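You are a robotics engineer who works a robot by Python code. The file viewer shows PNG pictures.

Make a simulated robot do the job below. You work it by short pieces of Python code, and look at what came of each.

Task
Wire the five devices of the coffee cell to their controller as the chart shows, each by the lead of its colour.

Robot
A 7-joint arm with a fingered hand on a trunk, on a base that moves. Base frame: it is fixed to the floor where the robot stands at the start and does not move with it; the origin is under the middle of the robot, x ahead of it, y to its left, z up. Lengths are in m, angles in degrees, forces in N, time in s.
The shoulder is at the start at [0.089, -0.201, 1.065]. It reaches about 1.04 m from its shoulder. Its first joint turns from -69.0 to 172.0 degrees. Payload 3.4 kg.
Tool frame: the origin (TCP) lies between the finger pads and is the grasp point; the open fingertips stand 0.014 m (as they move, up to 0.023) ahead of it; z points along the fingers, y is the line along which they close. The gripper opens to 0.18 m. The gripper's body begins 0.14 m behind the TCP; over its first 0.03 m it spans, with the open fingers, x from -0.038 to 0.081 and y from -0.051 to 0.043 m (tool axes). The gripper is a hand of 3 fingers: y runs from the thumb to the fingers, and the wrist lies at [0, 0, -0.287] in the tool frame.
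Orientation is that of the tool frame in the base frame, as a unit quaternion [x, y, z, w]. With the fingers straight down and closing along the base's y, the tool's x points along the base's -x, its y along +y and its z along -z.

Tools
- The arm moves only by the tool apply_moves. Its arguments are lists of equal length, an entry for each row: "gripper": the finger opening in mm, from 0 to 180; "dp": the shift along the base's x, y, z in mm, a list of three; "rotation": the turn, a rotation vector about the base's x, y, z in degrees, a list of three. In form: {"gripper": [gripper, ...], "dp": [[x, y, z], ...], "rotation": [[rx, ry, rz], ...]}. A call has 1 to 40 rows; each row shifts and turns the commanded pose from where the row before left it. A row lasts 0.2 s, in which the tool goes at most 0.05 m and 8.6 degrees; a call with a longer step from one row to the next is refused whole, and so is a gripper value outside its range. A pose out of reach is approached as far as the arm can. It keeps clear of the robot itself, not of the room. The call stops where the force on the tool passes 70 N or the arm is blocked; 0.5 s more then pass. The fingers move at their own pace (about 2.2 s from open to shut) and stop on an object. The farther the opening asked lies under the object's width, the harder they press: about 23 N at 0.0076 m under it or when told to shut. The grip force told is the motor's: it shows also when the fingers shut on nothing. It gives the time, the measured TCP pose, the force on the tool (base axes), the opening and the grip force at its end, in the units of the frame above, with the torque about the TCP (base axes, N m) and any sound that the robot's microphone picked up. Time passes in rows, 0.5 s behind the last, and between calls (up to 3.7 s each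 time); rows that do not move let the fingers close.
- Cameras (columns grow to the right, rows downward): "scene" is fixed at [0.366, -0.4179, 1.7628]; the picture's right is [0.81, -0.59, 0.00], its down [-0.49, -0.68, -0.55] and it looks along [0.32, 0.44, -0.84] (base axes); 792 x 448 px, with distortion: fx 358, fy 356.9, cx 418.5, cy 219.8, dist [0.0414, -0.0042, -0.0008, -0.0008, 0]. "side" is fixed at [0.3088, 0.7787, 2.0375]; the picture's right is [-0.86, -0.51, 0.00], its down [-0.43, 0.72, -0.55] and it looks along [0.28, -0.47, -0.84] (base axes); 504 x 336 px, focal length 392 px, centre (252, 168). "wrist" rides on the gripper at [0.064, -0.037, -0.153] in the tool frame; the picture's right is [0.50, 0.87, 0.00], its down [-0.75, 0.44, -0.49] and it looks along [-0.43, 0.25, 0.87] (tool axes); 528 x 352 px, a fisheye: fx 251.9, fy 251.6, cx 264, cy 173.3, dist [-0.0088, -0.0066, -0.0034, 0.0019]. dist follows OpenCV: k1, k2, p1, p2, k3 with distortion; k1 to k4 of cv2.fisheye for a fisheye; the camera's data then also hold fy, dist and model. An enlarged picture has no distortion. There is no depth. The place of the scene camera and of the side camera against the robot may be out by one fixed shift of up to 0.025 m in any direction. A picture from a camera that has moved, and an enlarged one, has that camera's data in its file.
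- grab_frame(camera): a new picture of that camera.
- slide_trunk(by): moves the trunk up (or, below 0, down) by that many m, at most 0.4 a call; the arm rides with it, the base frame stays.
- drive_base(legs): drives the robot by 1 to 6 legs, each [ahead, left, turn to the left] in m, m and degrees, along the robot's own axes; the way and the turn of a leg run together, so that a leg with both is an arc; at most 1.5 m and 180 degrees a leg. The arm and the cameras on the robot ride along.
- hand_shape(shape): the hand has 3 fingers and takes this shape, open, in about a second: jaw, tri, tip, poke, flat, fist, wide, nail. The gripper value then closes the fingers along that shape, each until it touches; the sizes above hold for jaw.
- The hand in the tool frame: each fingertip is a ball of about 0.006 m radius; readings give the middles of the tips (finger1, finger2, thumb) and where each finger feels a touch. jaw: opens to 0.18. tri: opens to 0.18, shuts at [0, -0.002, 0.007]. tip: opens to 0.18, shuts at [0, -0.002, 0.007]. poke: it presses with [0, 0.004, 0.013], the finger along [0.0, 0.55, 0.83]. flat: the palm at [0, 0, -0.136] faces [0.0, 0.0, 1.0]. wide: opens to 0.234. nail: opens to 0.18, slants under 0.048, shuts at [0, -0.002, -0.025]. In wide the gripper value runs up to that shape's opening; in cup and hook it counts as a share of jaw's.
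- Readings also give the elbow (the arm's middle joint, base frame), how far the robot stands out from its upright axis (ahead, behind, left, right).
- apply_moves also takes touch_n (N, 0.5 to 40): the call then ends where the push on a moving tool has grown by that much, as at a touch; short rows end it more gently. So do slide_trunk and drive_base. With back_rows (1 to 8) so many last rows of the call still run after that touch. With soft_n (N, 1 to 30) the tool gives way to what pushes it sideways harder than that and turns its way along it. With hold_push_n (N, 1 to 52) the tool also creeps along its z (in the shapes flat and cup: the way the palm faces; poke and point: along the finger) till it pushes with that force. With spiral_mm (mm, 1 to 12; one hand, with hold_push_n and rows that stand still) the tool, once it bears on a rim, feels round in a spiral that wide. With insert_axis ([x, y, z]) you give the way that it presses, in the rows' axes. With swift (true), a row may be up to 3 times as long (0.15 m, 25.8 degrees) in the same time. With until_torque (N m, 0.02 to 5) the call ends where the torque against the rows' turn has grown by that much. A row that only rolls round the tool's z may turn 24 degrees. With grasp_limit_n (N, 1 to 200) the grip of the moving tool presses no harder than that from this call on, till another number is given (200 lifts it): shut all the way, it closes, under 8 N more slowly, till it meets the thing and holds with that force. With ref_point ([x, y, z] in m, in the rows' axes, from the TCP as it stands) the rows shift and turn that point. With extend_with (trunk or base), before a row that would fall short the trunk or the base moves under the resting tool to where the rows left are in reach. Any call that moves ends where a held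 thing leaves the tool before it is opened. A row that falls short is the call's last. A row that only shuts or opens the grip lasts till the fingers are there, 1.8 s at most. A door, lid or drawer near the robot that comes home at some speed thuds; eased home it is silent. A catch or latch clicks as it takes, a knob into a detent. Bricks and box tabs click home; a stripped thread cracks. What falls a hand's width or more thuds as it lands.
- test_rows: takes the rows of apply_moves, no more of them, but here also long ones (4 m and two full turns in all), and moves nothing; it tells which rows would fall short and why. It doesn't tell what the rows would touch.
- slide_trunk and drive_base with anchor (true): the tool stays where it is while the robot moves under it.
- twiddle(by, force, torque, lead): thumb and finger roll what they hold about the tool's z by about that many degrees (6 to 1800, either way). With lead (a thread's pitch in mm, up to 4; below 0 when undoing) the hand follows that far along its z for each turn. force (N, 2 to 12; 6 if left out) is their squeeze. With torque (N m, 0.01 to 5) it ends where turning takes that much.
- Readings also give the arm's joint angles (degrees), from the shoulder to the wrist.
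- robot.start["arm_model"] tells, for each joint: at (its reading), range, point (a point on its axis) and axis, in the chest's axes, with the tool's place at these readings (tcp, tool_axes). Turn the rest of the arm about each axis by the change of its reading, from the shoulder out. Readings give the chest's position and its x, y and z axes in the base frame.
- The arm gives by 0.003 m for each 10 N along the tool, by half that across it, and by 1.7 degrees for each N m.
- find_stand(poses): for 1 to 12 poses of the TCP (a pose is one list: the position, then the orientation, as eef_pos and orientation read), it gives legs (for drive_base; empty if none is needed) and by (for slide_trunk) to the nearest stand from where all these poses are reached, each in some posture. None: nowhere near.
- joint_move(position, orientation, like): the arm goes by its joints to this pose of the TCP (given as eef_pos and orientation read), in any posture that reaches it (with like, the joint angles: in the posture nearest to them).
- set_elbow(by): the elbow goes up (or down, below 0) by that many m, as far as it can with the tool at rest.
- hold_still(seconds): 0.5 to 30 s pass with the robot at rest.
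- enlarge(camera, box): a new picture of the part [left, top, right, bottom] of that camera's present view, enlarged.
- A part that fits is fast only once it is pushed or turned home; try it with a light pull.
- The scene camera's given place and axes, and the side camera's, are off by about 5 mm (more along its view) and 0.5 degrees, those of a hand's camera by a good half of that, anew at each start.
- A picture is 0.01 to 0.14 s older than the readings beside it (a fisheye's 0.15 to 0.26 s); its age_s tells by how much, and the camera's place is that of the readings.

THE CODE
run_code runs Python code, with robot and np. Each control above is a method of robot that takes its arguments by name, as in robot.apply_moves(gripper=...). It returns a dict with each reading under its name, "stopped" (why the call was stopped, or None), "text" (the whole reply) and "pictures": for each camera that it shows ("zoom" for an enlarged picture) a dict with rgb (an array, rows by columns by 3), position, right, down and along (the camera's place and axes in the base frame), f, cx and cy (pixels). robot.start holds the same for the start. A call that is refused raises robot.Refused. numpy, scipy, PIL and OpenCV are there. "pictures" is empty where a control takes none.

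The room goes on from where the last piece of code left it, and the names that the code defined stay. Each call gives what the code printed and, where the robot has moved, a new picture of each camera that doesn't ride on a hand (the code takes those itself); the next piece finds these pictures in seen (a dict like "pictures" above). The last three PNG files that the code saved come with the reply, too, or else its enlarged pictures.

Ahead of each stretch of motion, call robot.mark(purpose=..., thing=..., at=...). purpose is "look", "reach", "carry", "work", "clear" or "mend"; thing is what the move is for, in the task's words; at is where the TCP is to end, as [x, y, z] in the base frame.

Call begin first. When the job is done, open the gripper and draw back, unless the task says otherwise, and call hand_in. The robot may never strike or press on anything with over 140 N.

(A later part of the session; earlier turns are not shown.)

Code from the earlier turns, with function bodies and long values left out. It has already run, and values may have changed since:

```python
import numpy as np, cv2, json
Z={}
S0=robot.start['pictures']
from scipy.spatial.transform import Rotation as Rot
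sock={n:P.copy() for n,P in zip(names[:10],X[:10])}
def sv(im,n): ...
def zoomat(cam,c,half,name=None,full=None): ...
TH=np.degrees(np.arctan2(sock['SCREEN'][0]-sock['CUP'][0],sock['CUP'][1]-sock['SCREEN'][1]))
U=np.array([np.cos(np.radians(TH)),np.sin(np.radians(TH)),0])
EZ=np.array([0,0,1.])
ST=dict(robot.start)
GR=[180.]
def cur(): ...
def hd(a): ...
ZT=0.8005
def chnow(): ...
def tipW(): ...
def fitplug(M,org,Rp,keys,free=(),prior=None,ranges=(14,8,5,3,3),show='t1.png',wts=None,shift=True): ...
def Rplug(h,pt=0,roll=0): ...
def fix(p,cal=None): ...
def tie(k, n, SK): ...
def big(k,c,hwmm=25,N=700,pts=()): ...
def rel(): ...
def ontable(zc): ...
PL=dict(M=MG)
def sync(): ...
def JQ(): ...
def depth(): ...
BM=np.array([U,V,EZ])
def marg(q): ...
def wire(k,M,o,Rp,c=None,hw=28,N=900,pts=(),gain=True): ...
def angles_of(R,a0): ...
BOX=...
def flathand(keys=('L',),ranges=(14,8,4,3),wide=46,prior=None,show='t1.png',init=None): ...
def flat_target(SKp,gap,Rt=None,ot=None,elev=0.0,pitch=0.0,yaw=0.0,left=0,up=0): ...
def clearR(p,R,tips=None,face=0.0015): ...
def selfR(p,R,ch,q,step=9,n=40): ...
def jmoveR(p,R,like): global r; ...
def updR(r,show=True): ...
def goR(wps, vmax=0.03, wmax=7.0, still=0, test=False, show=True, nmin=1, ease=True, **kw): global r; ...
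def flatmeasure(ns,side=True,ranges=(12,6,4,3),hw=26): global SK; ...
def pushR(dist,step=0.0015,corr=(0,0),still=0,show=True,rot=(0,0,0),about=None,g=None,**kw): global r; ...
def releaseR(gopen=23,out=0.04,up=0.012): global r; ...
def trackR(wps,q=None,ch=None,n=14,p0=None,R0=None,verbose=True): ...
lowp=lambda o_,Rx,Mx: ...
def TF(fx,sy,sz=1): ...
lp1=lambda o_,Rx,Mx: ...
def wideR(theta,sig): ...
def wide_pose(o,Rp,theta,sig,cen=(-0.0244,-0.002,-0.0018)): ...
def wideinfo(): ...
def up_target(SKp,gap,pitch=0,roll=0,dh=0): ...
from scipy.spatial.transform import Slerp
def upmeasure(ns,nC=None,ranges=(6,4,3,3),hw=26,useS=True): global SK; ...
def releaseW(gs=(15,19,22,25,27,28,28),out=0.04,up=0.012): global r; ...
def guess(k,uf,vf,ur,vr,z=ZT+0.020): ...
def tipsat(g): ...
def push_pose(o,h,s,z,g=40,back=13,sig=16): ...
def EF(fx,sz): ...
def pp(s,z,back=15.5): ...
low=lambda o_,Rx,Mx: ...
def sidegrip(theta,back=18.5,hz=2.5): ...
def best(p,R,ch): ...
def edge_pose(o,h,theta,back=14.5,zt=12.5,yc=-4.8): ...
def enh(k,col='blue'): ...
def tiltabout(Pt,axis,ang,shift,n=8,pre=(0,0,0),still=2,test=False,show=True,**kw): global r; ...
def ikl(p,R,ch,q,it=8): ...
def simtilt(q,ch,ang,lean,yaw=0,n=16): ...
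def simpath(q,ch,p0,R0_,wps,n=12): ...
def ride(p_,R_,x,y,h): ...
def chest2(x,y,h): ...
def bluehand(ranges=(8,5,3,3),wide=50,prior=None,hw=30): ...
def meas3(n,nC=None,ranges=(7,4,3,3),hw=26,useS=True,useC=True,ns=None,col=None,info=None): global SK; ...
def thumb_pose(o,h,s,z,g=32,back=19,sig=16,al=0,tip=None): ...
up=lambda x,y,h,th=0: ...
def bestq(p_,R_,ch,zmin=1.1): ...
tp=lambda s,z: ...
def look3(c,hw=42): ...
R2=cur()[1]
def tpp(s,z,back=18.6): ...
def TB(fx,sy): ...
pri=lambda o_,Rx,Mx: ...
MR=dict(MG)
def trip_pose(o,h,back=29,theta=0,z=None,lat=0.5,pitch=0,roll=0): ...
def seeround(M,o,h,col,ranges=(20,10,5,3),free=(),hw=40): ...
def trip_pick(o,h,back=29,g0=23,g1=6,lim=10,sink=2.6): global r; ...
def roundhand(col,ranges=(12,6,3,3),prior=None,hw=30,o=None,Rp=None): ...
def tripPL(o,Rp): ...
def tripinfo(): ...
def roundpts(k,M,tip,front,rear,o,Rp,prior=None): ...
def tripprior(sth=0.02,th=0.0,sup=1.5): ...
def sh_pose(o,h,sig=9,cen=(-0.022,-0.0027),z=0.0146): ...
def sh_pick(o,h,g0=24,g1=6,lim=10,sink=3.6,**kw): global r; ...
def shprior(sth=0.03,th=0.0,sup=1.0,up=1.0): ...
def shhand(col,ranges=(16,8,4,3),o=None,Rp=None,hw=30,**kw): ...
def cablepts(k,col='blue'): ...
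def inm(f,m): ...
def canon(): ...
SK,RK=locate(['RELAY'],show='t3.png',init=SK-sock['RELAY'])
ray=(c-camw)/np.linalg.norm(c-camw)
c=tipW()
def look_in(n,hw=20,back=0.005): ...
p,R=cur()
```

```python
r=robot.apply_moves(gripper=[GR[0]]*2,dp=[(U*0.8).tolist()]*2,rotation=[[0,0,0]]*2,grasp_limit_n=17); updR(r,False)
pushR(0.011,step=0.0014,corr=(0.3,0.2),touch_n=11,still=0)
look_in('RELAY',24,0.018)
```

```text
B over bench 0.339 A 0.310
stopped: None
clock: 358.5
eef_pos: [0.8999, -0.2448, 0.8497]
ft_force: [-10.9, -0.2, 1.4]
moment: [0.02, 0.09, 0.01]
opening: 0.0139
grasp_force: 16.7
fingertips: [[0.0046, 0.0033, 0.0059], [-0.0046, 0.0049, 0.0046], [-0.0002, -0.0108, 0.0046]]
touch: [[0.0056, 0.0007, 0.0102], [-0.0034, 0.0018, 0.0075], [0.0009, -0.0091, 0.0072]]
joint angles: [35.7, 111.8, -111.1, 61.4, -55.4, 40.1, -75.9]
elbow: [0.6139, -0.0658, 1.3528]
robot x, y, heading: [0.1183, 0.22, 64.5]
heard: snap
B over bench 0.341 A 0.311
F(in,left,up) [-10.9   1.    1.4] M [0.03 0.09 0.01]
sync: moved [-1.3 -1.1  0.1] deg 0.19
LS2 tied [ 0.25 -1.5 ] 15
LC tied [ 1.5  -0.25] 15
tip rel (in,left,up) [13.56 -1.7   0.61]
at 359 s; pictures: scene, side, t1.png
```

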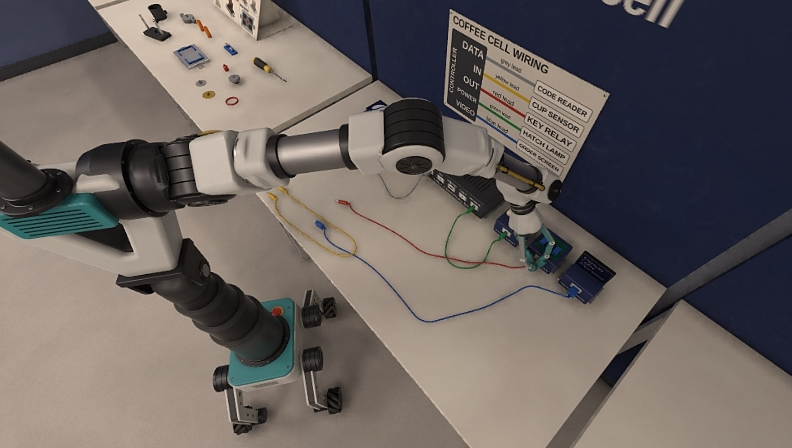

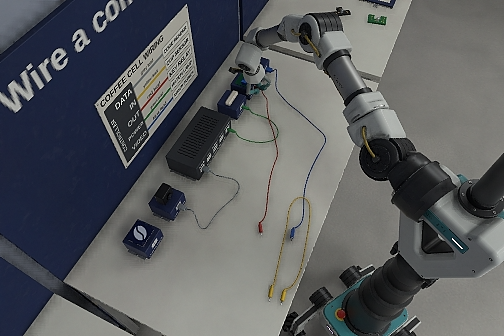

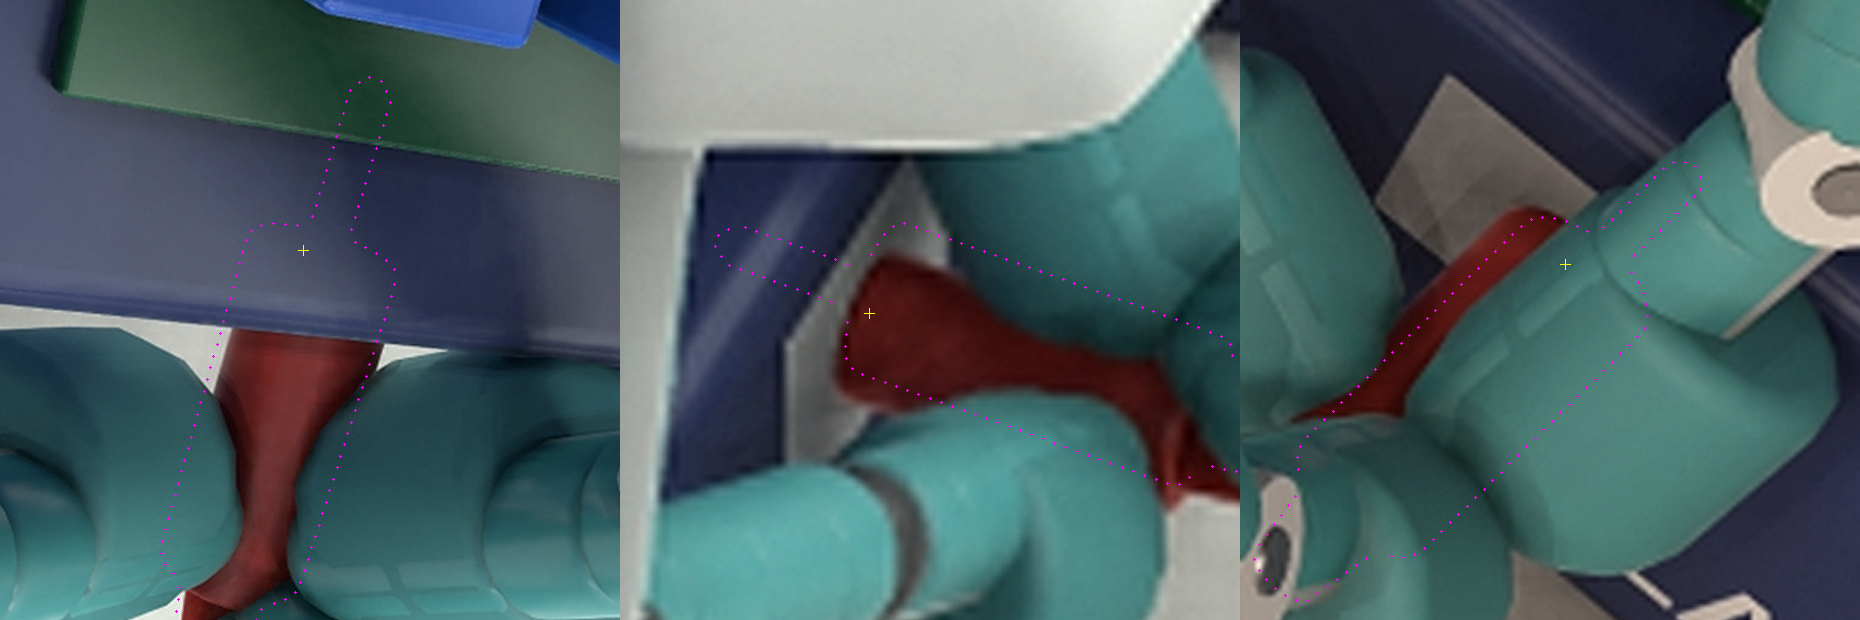

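```python
p0,_=cur(); pushR(-0.0075,step=0.0019,still=2); print((cur()[0]-p0)@BM.T*1000)
```

```text
stopped: None
clock: 359.8
eef_pos: [0.8991, -0.246, 0.8503]
ft_force: [-1.2, 1.3, 3.0]
mean force: [-1.05, 0.72, 3.32]
moment: [0.04, -0.03, -0.01]
opening: 0.0134
grasp_force: 17.4
fingertips: [[0.0059, 0.0036, 0.0048], [-0.0043, 0.0042, 0.0056], [-0.0002, -0.0108, 0.0046]]
touch: [[0.0049, 0.0011, 0.0099], [-0.0035, 0.0017, 0.0091], [0.001, -0.0099, 0.0072]]
joint angles: [35.3, 112.6, -111.1, 62.9, -55.9, 38.7, -75.1]
elbow: [0.6119, -0.0667, 1.3575]
robot x, y, heading: [0.1183, 0.22, 64.5]
B over bench 0.340 A 0.311
F(in,left,up) [-1.   0.8  3.3] M [ 0.04 -0.03 -0.01]
[ 0.4499 -0.1821  0.4798]
at 360 s; pictures: scene, side
```

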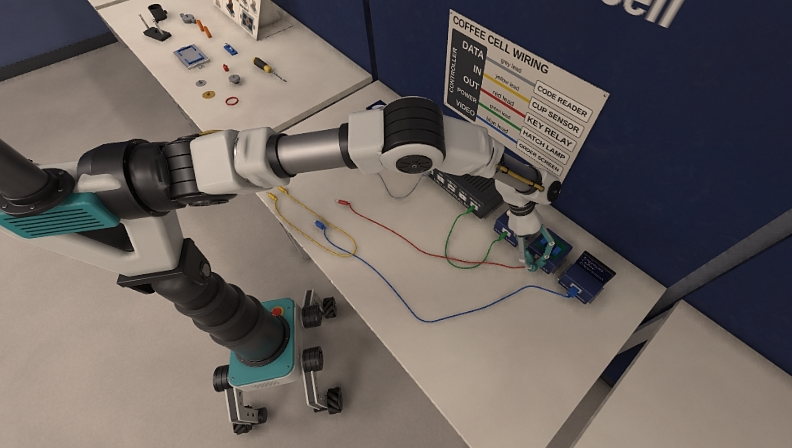

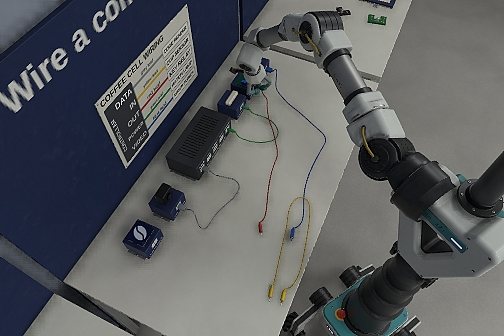

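```python
pushR(-0.0035,step=0.0018,corr=(0.3,0.8),still=2); sync(); print((cur()[0]-p0)@BM.T*1000); look_in('RELAY',24,0.018)
```

```text
stopped: None
clock: 360.7
eef_pos: [0.897, -0.2455, 0.8496]
ft_force: [4.6, -1.3, 2.2]
mean force: [4.4, -1.15, 2.25]
moment: [0.0, -0.11, -0.05]
opening: 0.0133
grasp_force: 17.2
fingertips: [[0.0073, 0.0035, 0.006], [-0.0032, 0.0048, 0.0044], [0.0003, -0.0109, 0.0061]]
touch: [[0.006, 0.0006, 0.0099], [-0.0019, 0.0015, 0.0097], [0.0005, -0.0094, 0.007]]
joint angles: [34.7, 113.3, -110.5, 64.3, -56.5, 38.1, -74.2]
elbow: [0.6085, -0.069, 1.3617]
robot x, y, heading: [0.1183, 0.22, 64.5]
B over bench 0.341 A 0.311
F(in,left,up) [ 4.2 -1.6  2.2] M [-0.01 -0.11 -0.05]
sync: moved [-0.1 -0.6  0.1] deg 0.16
[-1.775  -0.0302 -0.0786]
sync: moved [0. 0. 0.] deg 0.00
LS2 tied [-0.5  0. ] 17
LC tied [ 1.5  -0.25] 17
tip rel (in,left,up) [11.93 -1.59  1.26]
at 361 s; pictures: scene, side, t1.png
```

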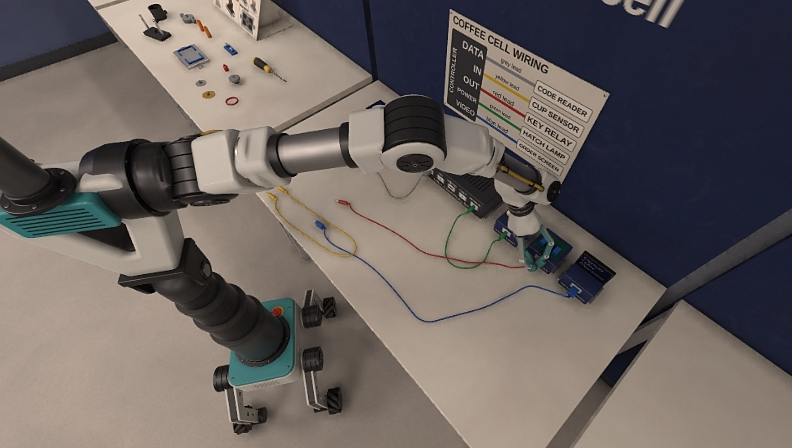

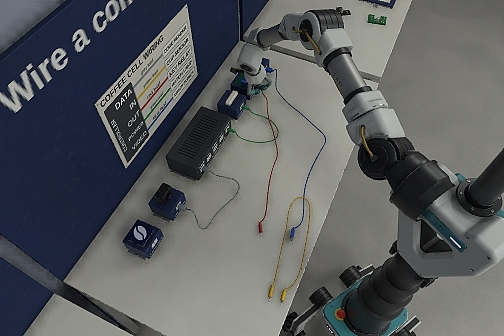

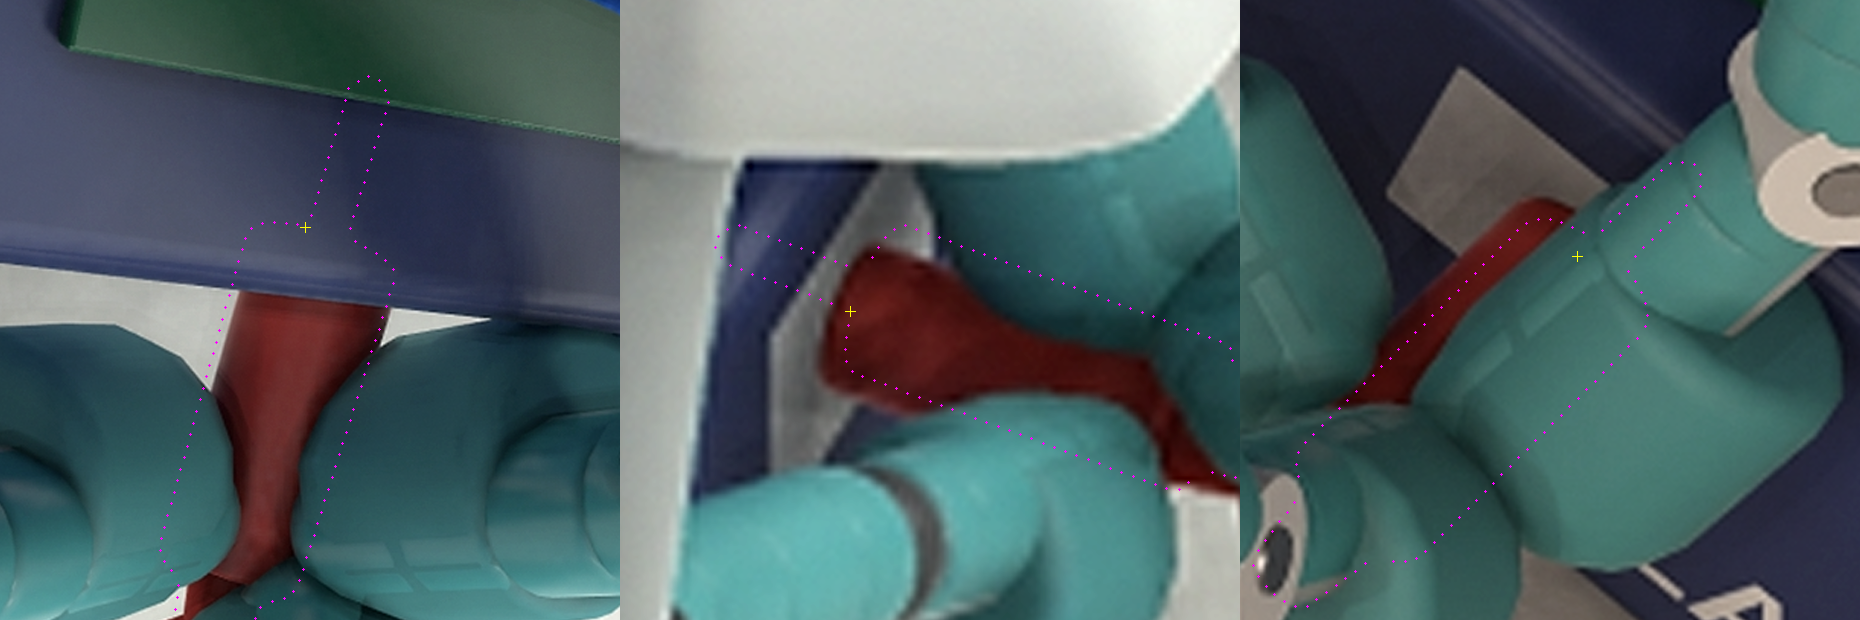

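```python
def onb(cam,u,v,z=ZT+0.006):
    p0_,d_=globals()['ray'](fix(S0[cam]),u,v) if callable(globals().get('ray')) else (None,None)
    return p0_+d_*(z-p0_[2])/d_[2]
print(type(ray))
```

```text
<class 'numpy.ndarray'>
at 361 s; pictures: none, as the robot has not moved
```

```python
import linecache,re
def findsrc(name):
    out=None
    for k,v in list(linecache.cache.items()):
        if len(v)>=3:
            L_=v[2]
            for i,l in enumerate(L_):
                if l.startswith('def %s('%name) and 'site-packages' not in k and 'lib/python' not in k:
                    j=i+1
                    while j<len(L_) and (L_[j].startswith((' ','\t')) or not L_[j].strip()): j+=1
                    out=''.join(L_[i:j])
    return out
print(findsrc('ray'))
# all names that were once defined as functions and are now something else
names=set()
for k,v in list(linecache.cache.items()):
    if len(v)>=3 and 'site-packages' not in k and 'lib/python' not in k:
        for l in v[2]:
            m_=re.match(r'def (\w+)\(',l)
            if m_: names.add(m_.group(1))
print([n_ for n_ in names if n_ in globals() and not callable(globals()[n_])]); print(sorted(names))
```

```text
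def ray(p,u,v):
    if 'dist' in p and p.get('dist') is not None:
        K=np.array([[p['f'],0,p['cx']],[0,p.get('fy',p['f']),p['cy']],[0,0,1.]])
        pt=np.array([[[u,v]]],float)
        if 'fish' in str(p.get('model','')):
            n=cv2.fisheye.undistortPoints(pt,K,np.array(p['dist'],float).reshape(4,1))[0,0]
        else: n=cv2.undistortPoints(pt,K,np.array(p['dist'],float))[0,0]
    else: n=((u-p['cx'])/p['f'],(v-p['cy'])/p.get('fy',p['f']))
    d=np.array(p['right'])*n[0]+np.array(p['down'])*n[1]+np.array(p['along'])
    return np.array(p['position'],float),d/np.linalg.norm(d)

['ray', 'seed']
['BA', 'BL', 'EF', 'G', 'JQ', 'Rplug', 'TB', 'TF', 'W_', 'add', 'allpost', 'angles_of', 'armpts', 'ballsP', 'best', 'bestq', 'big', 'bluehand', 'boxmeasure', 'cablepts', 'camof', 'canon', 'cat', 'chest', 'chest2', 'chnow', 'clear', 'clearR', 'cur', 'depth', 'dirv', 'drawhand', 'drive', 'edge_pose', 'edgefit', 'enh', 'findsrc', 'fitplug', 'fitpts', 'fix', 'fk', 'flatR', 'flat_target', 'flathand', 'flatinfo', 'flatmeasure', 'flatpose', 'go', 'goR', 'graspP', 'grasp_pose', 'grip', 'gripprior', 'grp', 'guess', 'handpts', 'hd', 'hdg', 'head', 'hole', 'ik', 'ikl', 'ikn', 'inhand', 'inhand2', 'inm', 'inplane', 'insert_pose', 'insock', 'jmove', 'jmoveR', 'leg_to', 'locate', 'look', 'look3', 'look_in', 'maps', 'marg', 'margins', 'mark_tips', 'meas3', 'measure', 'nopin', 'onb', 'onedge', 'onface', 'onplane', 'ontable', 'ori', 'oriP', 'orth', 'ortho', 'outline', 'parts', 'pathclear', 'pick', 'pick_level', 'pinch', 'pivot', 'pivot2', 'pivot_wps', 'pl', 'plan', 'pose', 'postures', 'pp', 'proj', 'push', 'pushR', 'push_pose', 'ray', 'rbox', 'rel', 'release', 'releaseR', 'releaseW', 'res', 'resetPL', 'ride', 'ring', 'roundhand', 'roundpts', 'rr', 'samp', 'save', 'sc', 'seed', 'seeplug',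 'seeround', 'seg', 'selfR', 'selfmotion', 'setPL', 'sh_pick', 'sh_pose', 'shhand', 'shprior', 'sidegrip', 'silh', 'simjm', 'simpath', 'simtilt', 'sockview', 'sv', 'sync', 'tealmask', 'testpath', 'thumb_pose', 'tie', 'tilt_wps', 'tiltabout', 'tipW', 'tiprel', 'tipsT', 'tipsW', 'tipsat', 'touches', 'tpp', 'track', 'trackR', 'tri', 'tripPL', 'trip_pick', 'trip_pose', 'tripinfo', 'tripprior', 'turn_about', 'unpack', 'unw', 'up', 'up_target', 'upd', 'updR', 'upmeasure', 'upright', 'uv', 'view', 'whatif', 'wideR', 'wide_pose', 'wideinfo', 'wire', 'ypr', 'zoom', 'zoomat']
at 361 s; pictures: none, as the robot has not moved
```

```python
exec(findsrc('ray'))
print(onb('scene',343,202),onb('side',261,230))
c=(onb('scene',343,202)+onb('side',261,230))/2
Z['A1']=zoomat('scene',c,16); Z['A2']=zoomat('side',c,16)
sv(np.hstack([wire(k,None,c,R2,c=c,hw=45,N=800) for k in ('A1','A2')]),'t1.png')
print(findsrc('ortho'))
```

```text
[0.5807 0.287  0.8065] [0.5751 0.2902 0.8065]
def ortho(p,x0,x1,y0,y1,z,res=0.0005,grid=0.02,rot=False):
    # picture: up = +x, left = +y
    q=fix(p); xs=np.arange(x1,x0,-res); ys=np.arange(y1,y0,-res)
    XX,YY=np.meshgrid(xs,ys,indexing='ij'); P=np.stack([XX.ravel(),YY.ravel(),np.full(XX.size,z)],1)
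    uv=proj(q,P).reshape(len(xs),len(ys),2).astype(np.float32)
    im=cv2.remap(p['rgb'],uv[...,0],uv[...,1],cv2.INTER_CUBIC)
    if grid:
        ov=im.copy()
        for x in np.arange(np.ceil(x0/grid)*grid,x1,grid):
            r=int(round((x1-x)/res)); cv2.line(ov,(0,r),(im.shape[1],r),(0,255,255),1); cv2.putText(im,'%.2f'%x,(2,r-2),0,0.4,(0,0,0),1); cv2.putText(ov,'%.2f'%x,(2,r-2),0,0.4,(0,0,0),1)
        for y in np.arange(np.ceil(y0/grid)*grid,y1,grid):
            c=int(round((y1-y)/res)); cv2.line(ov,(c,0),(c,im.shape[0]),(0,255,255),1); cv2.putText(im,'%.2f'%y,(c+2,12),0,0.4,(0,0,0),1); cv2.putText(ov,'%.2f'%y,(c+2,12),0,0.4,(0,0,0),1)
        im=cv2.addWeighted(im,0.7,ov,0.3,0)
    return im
at 361 s; pictures: t1.png
```

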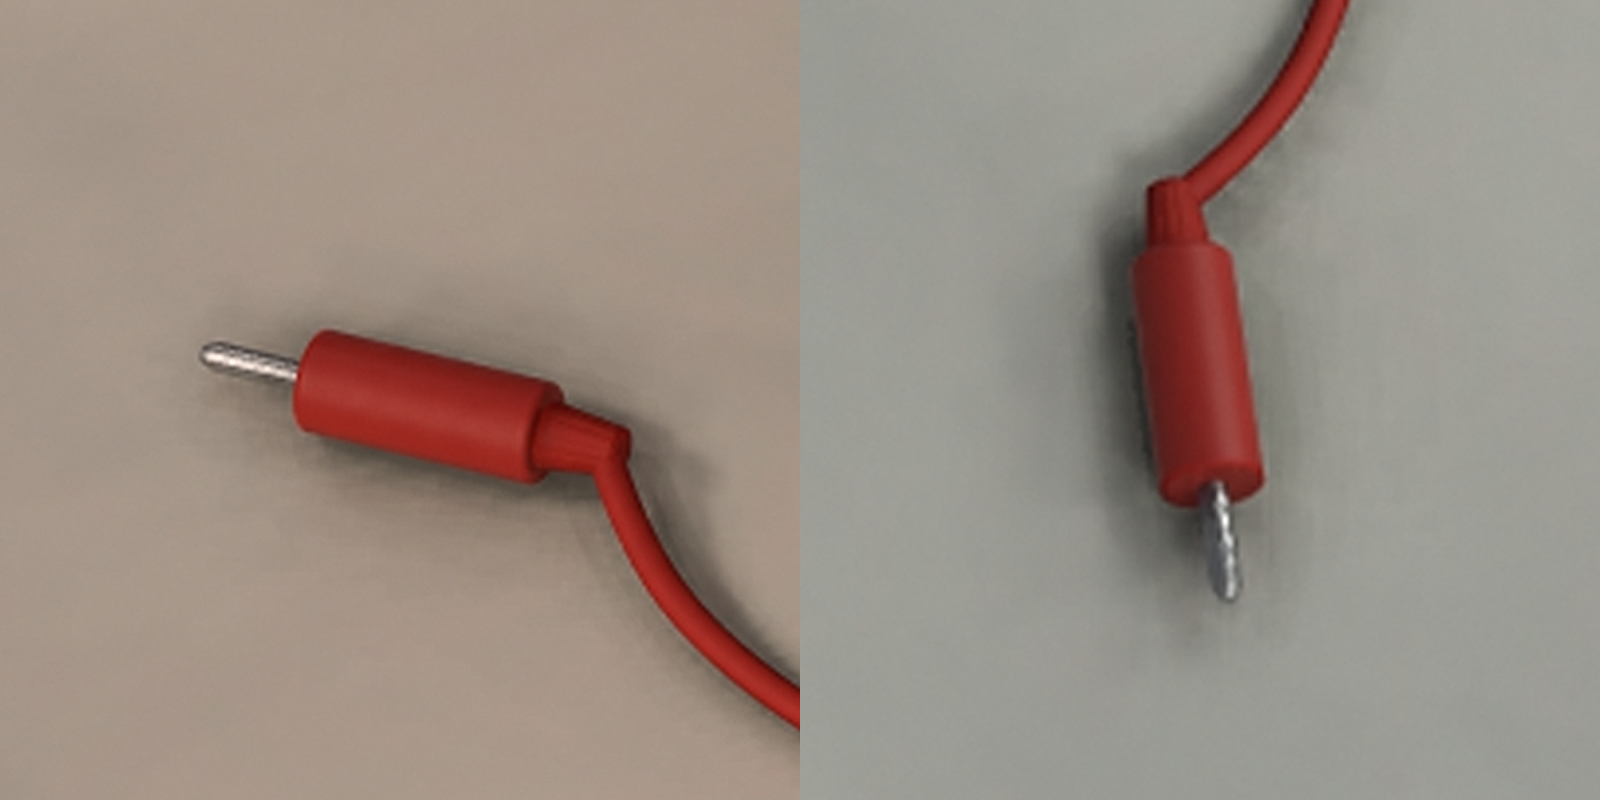

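```python
o1,h1=guess('A1',305,382,548,432,z=ZT+0.006); o2,h2=guess('A2',412,482,382,265,z=ZT+0.006); print(o1,h1,o2,h2)
oR2,RpR2,_=fitplug(MR,np.r_[o1[:2],ZT+0.006],Rplug(h1),[enh('A1','red'),enh('A2','red')],prior=ontable(ZT+0.006),ranges=(10,6,3,3),show=None); hR2=RpR2.as_euler('ZYX',degrees=True)[0]; print(oR2,hR2)
# the calls by which red plug 1 was picked and carried
ks=[k for k,v in linecache.cache.items() if len(v)>=3 and 'site-packages' not in k and 'lib/python' not in k]
print(len(ks),ks[-3:])
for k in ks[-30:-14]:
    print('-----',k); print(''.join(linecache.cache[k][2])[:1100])
```

```text
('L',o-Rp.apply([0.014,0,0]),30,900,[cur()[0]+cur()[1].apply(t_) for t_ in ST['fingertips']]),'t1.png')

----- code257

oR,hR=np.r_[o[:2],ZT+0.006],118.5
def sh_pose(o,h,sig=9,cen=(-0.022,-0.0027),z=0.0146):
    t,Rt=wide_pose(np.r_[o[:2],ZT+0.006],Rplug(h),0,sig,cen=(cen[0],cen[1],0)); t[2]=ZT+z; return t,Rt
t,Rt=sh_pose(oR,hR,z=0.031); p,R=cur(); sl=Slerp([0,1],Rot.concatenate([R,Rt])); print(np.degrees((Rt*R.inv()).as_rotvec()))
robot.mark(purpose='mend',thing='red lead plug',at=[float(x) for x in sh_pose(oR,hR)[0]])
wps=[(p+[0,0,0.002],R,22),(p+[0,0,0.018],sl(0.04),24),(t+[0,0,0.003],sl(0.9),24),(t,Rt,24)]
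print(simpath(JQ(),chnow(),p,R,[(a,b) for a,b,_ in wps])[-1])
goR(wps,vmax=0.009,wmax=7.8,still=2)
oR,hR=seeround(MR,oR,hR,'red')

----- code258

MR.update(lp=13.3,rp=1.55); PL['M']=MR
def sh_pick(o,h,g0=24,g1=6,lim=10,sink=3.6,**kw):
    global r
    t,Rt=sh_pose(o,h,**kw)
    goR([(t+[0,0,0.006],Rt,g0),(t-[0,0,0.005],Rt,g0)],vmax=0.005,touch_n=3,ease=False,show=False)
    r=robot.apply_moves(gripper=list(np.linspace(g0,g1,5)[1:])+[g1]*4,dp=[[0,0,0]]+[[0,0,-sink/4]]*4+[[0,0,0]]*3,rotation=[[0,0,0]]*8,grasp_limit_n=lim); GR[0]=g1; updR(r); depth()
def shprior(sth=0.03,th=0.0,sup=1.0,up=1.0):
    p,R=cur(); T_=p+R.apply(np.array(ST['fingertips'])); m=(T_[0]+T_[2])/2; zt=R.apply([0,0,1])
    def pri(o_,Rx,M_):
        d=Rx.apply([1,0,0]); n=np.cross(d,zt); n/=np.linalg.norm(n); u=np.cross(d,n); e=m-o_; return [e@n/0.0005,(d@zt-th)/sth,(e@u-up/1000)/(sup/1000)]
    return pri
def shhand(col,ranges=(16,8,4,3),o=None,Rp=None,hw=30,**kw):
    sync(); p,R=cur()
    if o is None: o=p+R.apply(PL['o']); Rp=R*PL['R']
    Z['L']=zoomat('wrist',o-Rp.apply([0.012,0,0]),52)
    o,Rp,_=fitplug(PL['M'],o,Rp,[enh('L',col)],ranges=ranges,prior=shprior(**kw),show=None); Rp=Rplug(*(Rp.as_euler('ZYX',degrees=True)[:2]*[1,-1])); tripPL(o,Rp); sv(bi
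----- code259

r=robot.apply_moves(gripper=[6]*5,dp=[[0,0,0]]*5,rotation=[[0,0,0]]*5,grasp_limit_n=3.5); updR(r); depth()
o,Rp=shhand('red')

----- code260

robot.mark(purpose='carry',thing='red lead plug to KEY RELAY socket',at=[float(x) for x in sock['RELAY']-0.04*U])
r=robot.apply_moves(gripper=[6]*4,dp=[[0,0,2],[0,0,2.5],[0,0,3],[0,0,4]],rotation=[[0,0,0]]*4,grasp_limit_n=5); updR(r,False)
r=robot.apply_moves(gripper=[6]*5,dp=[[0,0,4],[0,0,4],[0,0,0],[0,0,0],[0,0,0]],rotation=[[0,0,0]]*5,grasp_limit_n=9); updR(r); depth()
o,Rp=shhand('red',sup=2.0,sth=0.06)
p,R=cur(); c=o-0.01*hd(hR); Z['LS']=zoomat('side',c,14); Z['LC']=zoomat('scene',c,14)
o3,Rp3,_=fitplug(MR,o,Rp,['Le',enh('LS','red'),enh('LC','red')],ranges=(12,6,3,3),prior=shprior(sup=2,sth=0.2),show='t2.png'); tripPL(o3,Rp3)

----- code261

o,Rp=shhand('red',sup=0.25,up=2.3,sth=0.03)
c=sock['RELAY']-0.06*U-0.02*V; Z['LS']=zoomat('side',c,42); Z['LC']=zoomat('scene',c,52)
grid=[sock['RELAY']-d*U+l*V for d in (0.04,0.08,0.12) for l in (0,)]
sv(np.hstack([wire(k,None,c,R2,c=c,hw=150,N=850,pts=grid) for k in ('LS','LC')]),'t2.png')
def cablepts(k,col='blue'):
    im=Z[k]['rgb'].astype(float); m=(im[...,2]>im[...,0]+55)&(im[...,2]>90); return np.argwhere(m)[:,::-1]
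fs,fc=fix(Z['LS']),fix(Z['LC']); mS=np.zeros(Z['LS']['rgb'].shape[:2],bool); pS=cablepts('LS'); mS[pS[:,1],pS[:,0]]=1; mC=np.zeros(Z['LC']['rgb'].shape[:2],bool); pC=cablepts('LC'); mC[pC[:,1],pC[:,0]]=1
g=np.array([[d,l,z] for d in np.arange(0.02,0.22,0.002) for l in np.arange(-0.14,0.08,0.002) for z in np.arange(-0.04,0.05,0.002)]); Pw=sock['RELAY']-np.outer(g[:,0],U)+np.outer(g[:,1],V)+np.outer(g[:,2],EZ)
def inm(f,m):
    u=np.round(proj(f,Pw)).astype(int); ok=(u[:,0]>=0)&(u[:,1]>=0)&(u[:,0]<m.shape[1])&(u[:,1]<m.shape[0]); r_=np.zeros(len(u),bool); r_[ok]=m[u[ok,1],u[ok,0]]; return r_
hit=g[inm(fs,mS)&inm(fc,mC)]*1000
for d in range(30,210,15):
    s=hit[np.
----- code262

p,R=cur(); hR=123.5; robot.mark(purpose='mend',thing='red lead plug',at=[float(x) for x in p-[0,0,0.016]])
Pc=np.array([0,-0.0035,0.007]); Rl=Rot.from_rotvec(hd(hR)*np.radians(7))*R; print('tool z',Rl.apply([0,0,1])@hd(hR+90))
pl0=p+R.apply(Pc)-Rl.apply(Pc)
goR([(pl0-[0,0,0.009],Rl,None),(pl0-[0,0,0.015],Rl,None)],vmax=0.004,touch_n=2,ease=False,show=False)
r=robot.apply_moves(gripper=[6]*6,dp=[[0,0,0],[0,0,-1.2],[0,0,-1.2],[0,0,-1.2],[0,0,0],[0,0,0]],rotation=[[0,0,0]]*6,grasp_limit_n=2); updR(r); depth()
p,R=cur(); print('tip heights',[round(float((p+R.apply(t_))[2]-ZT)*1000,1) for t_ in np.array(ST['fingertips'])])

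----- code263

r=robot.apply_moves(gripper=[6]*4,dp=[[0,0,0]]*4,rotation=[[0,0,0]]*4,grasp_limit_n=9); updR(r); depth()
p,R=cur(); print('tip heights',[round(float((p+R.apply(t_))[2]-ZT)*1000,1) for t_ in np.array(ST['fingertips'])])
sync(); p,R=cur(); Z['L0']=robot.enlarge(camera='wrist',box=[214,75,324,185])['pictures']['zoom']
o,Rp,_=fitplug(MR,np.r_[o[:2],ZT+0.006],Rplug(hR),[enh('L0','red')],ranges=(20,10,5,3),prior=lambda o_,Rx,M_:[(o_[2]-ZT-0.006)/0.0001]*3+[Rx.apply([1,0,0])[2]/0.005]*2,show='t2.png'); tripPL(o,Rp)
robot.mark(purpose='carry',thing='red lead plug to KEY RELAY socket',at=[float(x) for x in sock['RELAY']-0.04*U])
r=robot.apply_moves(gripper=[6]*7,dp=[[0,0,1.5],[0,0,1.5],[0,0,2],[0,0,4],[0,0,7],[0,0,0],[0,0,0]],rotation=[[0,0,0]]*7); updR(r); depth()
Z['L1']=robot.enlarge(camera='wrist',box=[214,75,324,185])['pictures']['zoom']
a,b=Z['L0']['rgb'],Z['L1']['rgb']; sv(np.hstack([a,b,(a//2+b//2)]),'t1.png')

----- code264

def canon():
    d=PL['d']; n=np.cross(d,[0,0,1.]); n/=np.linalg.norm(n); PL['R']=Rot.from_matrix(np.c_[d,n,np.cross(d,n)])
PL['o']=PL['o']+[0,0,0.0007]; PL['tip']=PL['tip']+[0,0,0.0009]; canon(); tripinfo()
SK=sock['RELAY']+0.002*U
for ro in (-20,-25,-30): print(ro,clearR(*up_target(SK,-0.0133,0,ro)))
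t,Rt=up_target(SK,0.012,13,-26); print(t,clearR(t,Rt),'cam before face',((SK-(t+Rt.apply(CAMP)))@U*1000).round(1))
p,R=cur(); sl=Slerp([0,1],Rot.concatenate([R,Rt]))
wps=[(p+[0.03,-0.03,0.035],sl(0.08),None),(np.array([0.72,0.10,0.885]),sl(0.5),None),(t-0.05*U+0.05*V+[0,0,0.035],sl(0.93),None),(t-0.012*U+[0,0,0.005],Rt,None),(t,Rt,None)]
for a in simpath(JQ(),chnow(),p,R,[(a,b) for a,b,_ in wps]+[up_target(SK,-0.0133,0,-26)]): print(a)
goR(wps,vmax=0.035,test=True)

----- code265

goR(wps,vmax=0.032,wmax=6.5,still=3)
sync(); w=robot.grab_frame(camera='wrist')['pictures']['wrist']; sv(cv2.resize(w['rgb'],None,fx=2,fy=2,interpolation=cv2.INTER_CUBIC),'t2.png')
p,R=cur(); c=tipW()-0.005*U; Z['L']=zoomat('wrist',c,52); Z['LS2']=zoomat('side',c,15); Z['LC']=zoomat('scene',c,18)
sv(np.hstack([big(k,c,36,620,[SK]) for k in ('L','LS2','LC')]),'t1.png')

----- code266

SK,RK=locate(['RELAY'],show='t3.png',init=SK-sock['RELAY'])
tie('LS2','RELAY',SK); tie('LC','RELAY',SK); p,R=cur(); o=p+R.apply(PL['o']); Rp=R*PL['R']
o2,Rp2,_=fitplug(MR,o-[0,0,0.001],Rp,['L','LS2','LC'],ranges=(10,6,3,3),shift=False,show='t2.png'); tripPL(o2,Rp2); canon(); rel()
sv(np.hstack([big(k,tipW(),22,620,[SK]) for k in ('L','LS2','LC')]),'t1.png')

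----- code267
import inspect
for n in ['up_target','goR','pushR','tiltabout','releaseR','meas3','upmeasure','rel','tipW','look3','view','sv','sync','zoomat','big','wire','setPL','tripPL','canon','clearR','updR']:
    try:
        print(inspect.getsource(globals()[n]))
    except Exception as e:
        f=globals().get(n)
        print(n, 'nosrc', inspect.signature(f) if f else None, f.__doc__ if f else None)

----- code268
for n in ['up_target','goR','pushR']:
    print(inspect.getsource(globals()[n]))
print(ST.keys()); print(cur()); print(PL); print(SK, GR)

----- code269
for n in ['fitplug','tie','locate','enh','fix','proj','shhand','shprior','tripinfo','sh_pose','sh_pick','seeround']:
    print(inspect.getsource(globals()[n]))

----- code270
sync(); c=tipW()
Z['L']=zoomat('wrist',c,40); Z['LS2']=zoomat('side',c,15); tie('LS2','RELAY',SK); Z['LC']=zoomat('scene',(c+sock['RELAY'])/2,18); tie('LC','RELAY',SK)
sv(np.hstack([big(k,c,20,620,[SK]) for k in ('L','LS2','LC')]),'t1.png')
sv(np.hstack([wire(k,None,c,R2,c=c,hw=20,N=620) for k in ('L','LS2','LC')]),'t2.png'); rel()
at 361 s; pictures: none, as the robot has not moved
```

```python
print(oR2,hR2)
TIPS=[[0.0068, 0.0038, 0.0055], [-0.0052, 0.0038, 0.0048], [0.0002, -0.0131, 0.0077]]
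PLr=dict(PL); pinchT=(np.array(TIPS[0])+TIPS[2])/2
def pivPL(th,PL0=PLr,dx=0):
    ax=PL0['R'].apply([0,1,0]); Rv=Rot.from_rotvec(ax*np.radians(th)); Rn=Rv*PL0['R']; o_=pinchT+Rv.apply(PL0['o']-pinchT)+Rn.apply([dx/1000,0,0]); return o_,Rn
for th in (0,10,15,20,25):
    o_,Rn=pivPL(th); row=[]
    for ro in (0,-10,-18,-26,-35,-45):
        Rp=Rplug(TH,0,ro); R_=Rp*Rn.inv(); p_=sock['OUT']+0.002*U-R_.apply(o_); row.append((ro,clearR(p_,R_,TIPS).get('CTRL')))
    print(th,round(np.degrees(np.arcsin(Rn.apply([1,0,0])[2])),1),row)
```

```text
[0.5714 0.2968 0.8065] 127.81790364048149
0 0.8 [(0, (-10.7, 0)), (-10, (-10.1, 0)), (-18, (-9.4, 0)), (-26, (-7.9, 0)), (-35, (-7.7, 0)), (-45, (-7.7, 0))]
10 10.8 [(0, (-4.1, 0)), (-10, (-4.0, 0)), (-18, (-3.0, 0)), (-26, (-2.2, 0)), (-35, (-1.9, 0)), (-45, (-1.9, 0))]
15 15.8 [(0, (-1.0, 0)), (-10, (-0.7, 0)), (-18, (0.3, 0)), (-26, (0.8, 0)), (-35, (1.1, 0)), (-45, (1.0, 0))]
20 20.8 [(0, (2.2, 0)), (-10, (2.6, 0)), (-18, (3.5, 0)), (-26, (3.9, 0)), (-35, (4.1, 0)), (-45, (4.0, 0))]
25 25.8 [(0, (5.5, 0)), (-10, (6.0, 0)), (-18, (6.5, 0)), (-26, (6.9, 0)), (-35, (7.1, 0)), (-45, (6.9, 0))]
at 361 s; pictures: none, as the robot has not moved
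```

```python
PcS=np.array([0,-0.0035,0.007])
def sh_pose2(o,h,lean=7,z=0.0146,**kw):
    t,Rt=sh_pose(o,h,z=z,**kw); Rl=Rot.from_rotvec(hd(h)*np.radians(lean))*Rt; return t+Rt.apply(PcS)-Rl.apply(PcS),Rl
t,Rt=sh_pose2(oR2,hR2,z=0.031); p,R=cur(); zt=R.apply([0,0,1]); pr=p-0.010*U-zt*0.04+EZ*0.012; sl=Slerp([0,1],Rot.concatenate([R,Rt])); print(np.degrees((Rt*R.inv()).as_rotvec()))
wps=[(pr+np.array([-0.05,0.04,0.015]),sl(0.08),24),(np.array([0.70,0.08,0.90]),sl(0.55),24),(t+[0.012,-0.02,0.02],sl(0.96),24),(t,Rt,24)]
for a in simpath(JQ(),chnow(),p,R,[(pr,R)]+[(a,b) for a,b,_ in wps]): print(a)
print(bestq(t,Rt,chnow()))
print(findsrc('armpts'))
```

```text
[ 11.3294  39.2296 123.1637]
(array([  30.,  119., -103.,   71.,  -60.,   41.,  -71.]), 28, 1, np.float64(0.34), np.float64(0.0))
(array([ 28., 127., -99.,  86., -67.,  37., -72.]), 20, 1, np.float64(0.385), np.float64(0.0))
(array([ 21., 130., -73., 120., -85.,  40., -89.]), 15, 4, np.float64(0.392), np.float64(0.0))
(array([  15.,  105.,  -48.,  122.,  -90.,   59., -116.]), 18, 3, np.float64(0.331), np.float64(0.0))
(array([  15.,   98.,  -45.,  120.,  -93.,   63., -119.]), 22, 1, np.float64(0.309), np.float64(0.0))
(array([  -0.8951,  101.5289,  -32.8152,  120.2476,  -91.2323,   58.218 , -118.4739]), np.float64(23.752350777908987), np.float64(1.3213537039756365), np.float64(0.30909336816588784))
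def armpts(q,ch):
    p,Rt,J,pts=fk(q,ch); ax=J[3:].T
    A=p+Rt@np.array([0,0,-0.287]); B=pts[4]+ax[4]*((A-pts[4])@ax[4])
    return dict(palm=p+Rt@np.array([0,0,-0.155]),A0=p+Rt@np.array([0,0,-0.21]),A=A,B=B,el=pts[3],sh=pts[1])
at 361 s; pictures: none, as the robot has not moved
```

```python
robot.mark(purpose='clear',thing='red plug seated in KEY RELAY',at=[float(x) for x in pr])
releaseR(24)
robot.mark(purpose='reach',thing='red lead, second plug',at=[float(x) for x in sh_pose2(oR2,hR2)[0]])
goR(wps,vmax=0.04,wmax=7.5,still=2)
oR2,hR2=seeround(MR,oR2,hR2,'red'); print(oR2,hR2)
```

```text
stopped: None
clock: 362.7
eef_pos: [0.8792, -0.2288, 0.8985]
ft_force: [0.8, 0.1, 0.1]
moment: [0.01, 0.0, -0.02]
opening: 0.025
grasp_force: 0.1
fingertips: [[0.0163, 0.0089, 0.0076], [-0.0145, 0.0092, 0.0061], [0.0003, -0.0174, 0.0073]]
joint angles: [29.5, 120.3, -102.9, 72.4, -60.0, 40.4, -70.9]
elbow: [0.5883, -0.0662, 1.4087]
robot x, y, heading: [0.1182, 0.22, 64.5]
B over bench 0.387 A 0.358
stopped: None
clock: 368.1
eef_pos: [0.589, 0.2819, 0.8323]
ft_force: [-0.4, -0.4, 0.7]
mean force: [-0.14, 0.03, 0.0]
moment: [-0.02, -0.02, -0.03]
opening: 0.0255
grasp_force: 0.0
fingertips: [[0.0163, 0.0089, 0.0076], [-0.016, 0.0088, 0.0072], [0.0001, -0.0192, 0.0062]]
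joint angles: [15.5, 98.7, -46.1, 121.2, -93.7, 62.6, -118.2]
elbow: [0.6637, 0.0046, 1.3043]
robot x, y, heading: [0.1183, 0.2201, 64.5]
B over bench 0.313 A 0.319
sync: moved [-0.2  0.3 -1.8] deg 0.20
front [0.5738 0.2966 0.8047] heading 127.6 pitch -0.0  pts [122] med res 0.56 offs mm [] {}
[0.5738 0.2966 0.8047] 127.62144448288058
at 368 s; pictures: scene, side, t1.png
```

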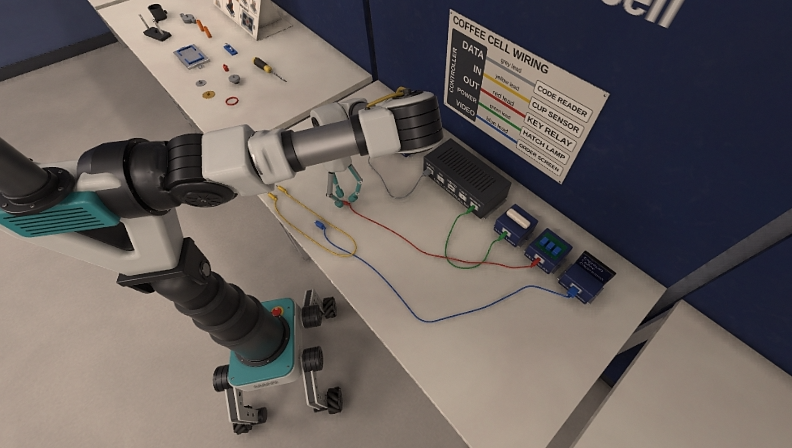

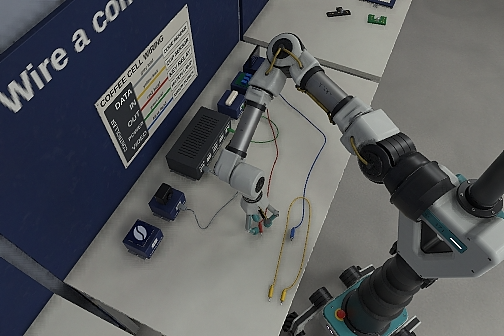

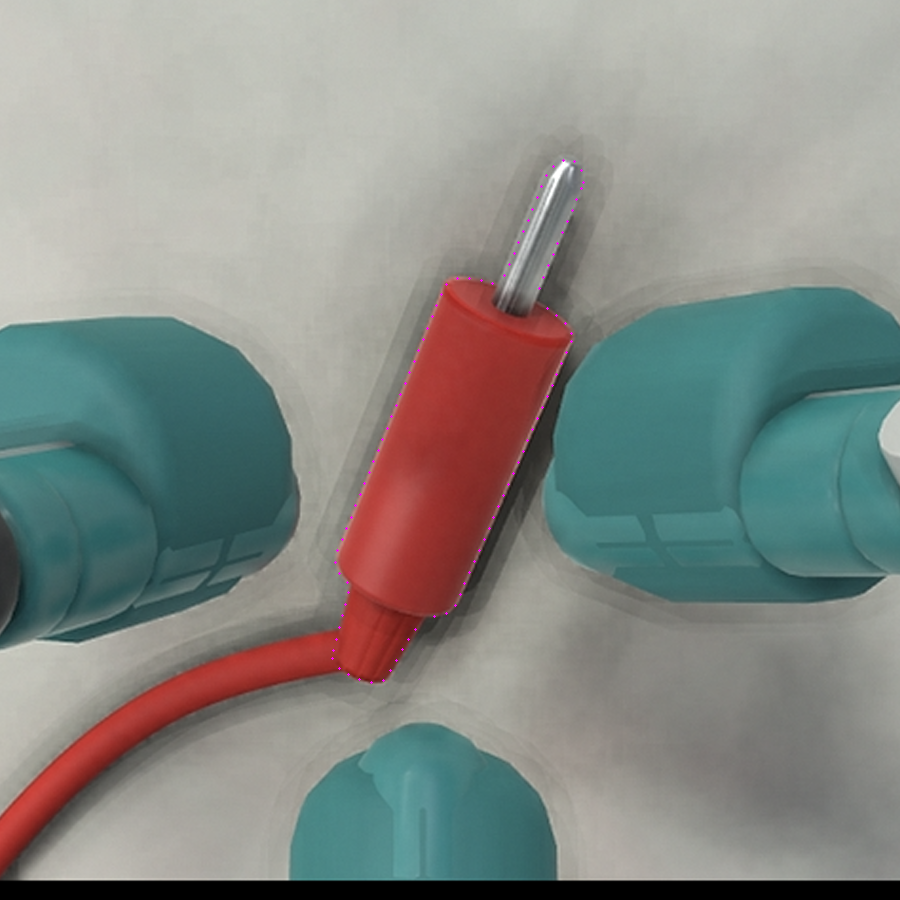

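```python
def sh_pick2(o,h,g0=24,g1=6,lim=9,sink=4.0,**kw):
    global r
    t,Rt=sh_pose2(o,h,**kw)
    goR([(t+[0,0,0.006],Rt,g0),(t-[0,0,0.006],Rt,g0)],vmax=0.005,touch_n=3,ease=False,show=False)
    r=robot.apply_moves(gripper=list(np.linspace(g0,g1,5)[1:])+[g1]*4,dp=[[0,0,0]]+[[0,0,-sink/4]]*4+[[0,0,0]]*3,rotation=[[0,0,0]]*8,grasp_limit_n=lim); GR[0]=g1; updR(r); depth()
    p,R=cur(); print('tip heights',[round(float((p+R.apply(t_))[2]-ZT)*1000,1) for t_ in np.array(ST['fingertips'])])
def benchfit(o,h,col):
    sync(); p,R=cur(); Z['L0']=robot.enlarge(camera='wrist',box=[214,75,324,185])['pictures']['zoom']
    zc=np.mean([(p+R.apply(t_))[2] for t_ in np.array(ST['fingertips'])])
    o,Rp,_=fitplug(PL['M'],np.r_[o[:2],ZT+0.006],Rplug(h),[enh('L0',col)],ranges=(20,10,5,3),prior=lambda o_,Rx,M_:[(o_[2]-ZT-0.006)/0.0005]+[Rx.apply([1,0,0])[2]/0.005]*2,show=None)
    Rp=Rplug(Rp.as_euler('ZYX',degrees=True)[0]); tripPL(o,Rp); canon(); sv(big('L0',o-Rp.apply([0.012,0,0]),30,900),'t1.png'); return o,Rp
sh_pick2(oR2,hR2)
o,Rp=benchfit(oR2,hR2,'red')
```

```text
stopped: stopped in row 5: the force on the tool changed by as much as was asked; the commanded pose now lies on the row's line, as far along as the tool got
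clock: 369.7
eef_pos: [0.5911, 0.2813, 0.8158]
ft_force: [-0.5, 1.0, 1.8]
moment: [0.01, -0.03, 0.05]
opening: 0.0252
grasp_force: 0.1
fingertips: [[0.0163, 0.0089, 0.0076], [-0.016, 0.0088, 0.0072], [0.0001, -0.0192, 0.0062]]
touch: [[0.0137, 0.0131, 0.0141], [-0.0145, 0.0114, 0.0153], -]
joint angles: [14.6, 97.2, -46.8, 119.6, -95.1, 61.7, -118.0]
elbow: [0.665, 0.0044, 1.2945]
robot x, y, heading: [0.1182, 0.22, 64.5]
B over bench 0.297 A 0.303
stopped: None
clock: 371.7
eef_pos: [0.5907, 0.2807, 0.8164]
ft_force: [1.4, -1.6, 7.6]
mean force: [0.76, -1.08, 8.26]
moment: [-0.02, 0.05, 0.0]
opening: 0.0168
grasp_force: 9.1
fingertips: [[0.0053, 0.0051, 0.0042], [-0.0056, 0.0041, 0.0053], [0.0002, -0.0114, 0.0055]]
touch: [[0.005, 0.001, 0.0088], [-0.0039, 0.001, 0.0069], [-0.0002, -0.0095, 0.0077]]
joint angles: [14.5, 97.1, -46.9, 119.5, -95.1, 61.6, -118.1]
elbow: [0.665, 0.0044, 1.2945]
robot x, y, heading: [0.1182, 0.22, 64.5]
B over bench 0.296 A 0.302
touch below tip centre [4.6, 1.6, 2.2] mean 2.65
tip heights [11.0, 10.2, 11.8]
sync: moved [ 0.5 -0.9 -0.6] deg 0.13
front [0.5722 0.2959 0.8065] heading 128.0 pitch 0.0  pts [77] med res 0.52 offs mm [] {}
theta 0.1 azimuth 350.6 tips (ahead,left,up) [[-20.0, -9.8, 5.7], [-30.6, -7.0, 4.5], [-22.3, 7.3, 4.4]]
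at 372 s; pictures: scene, side, t1.png
```

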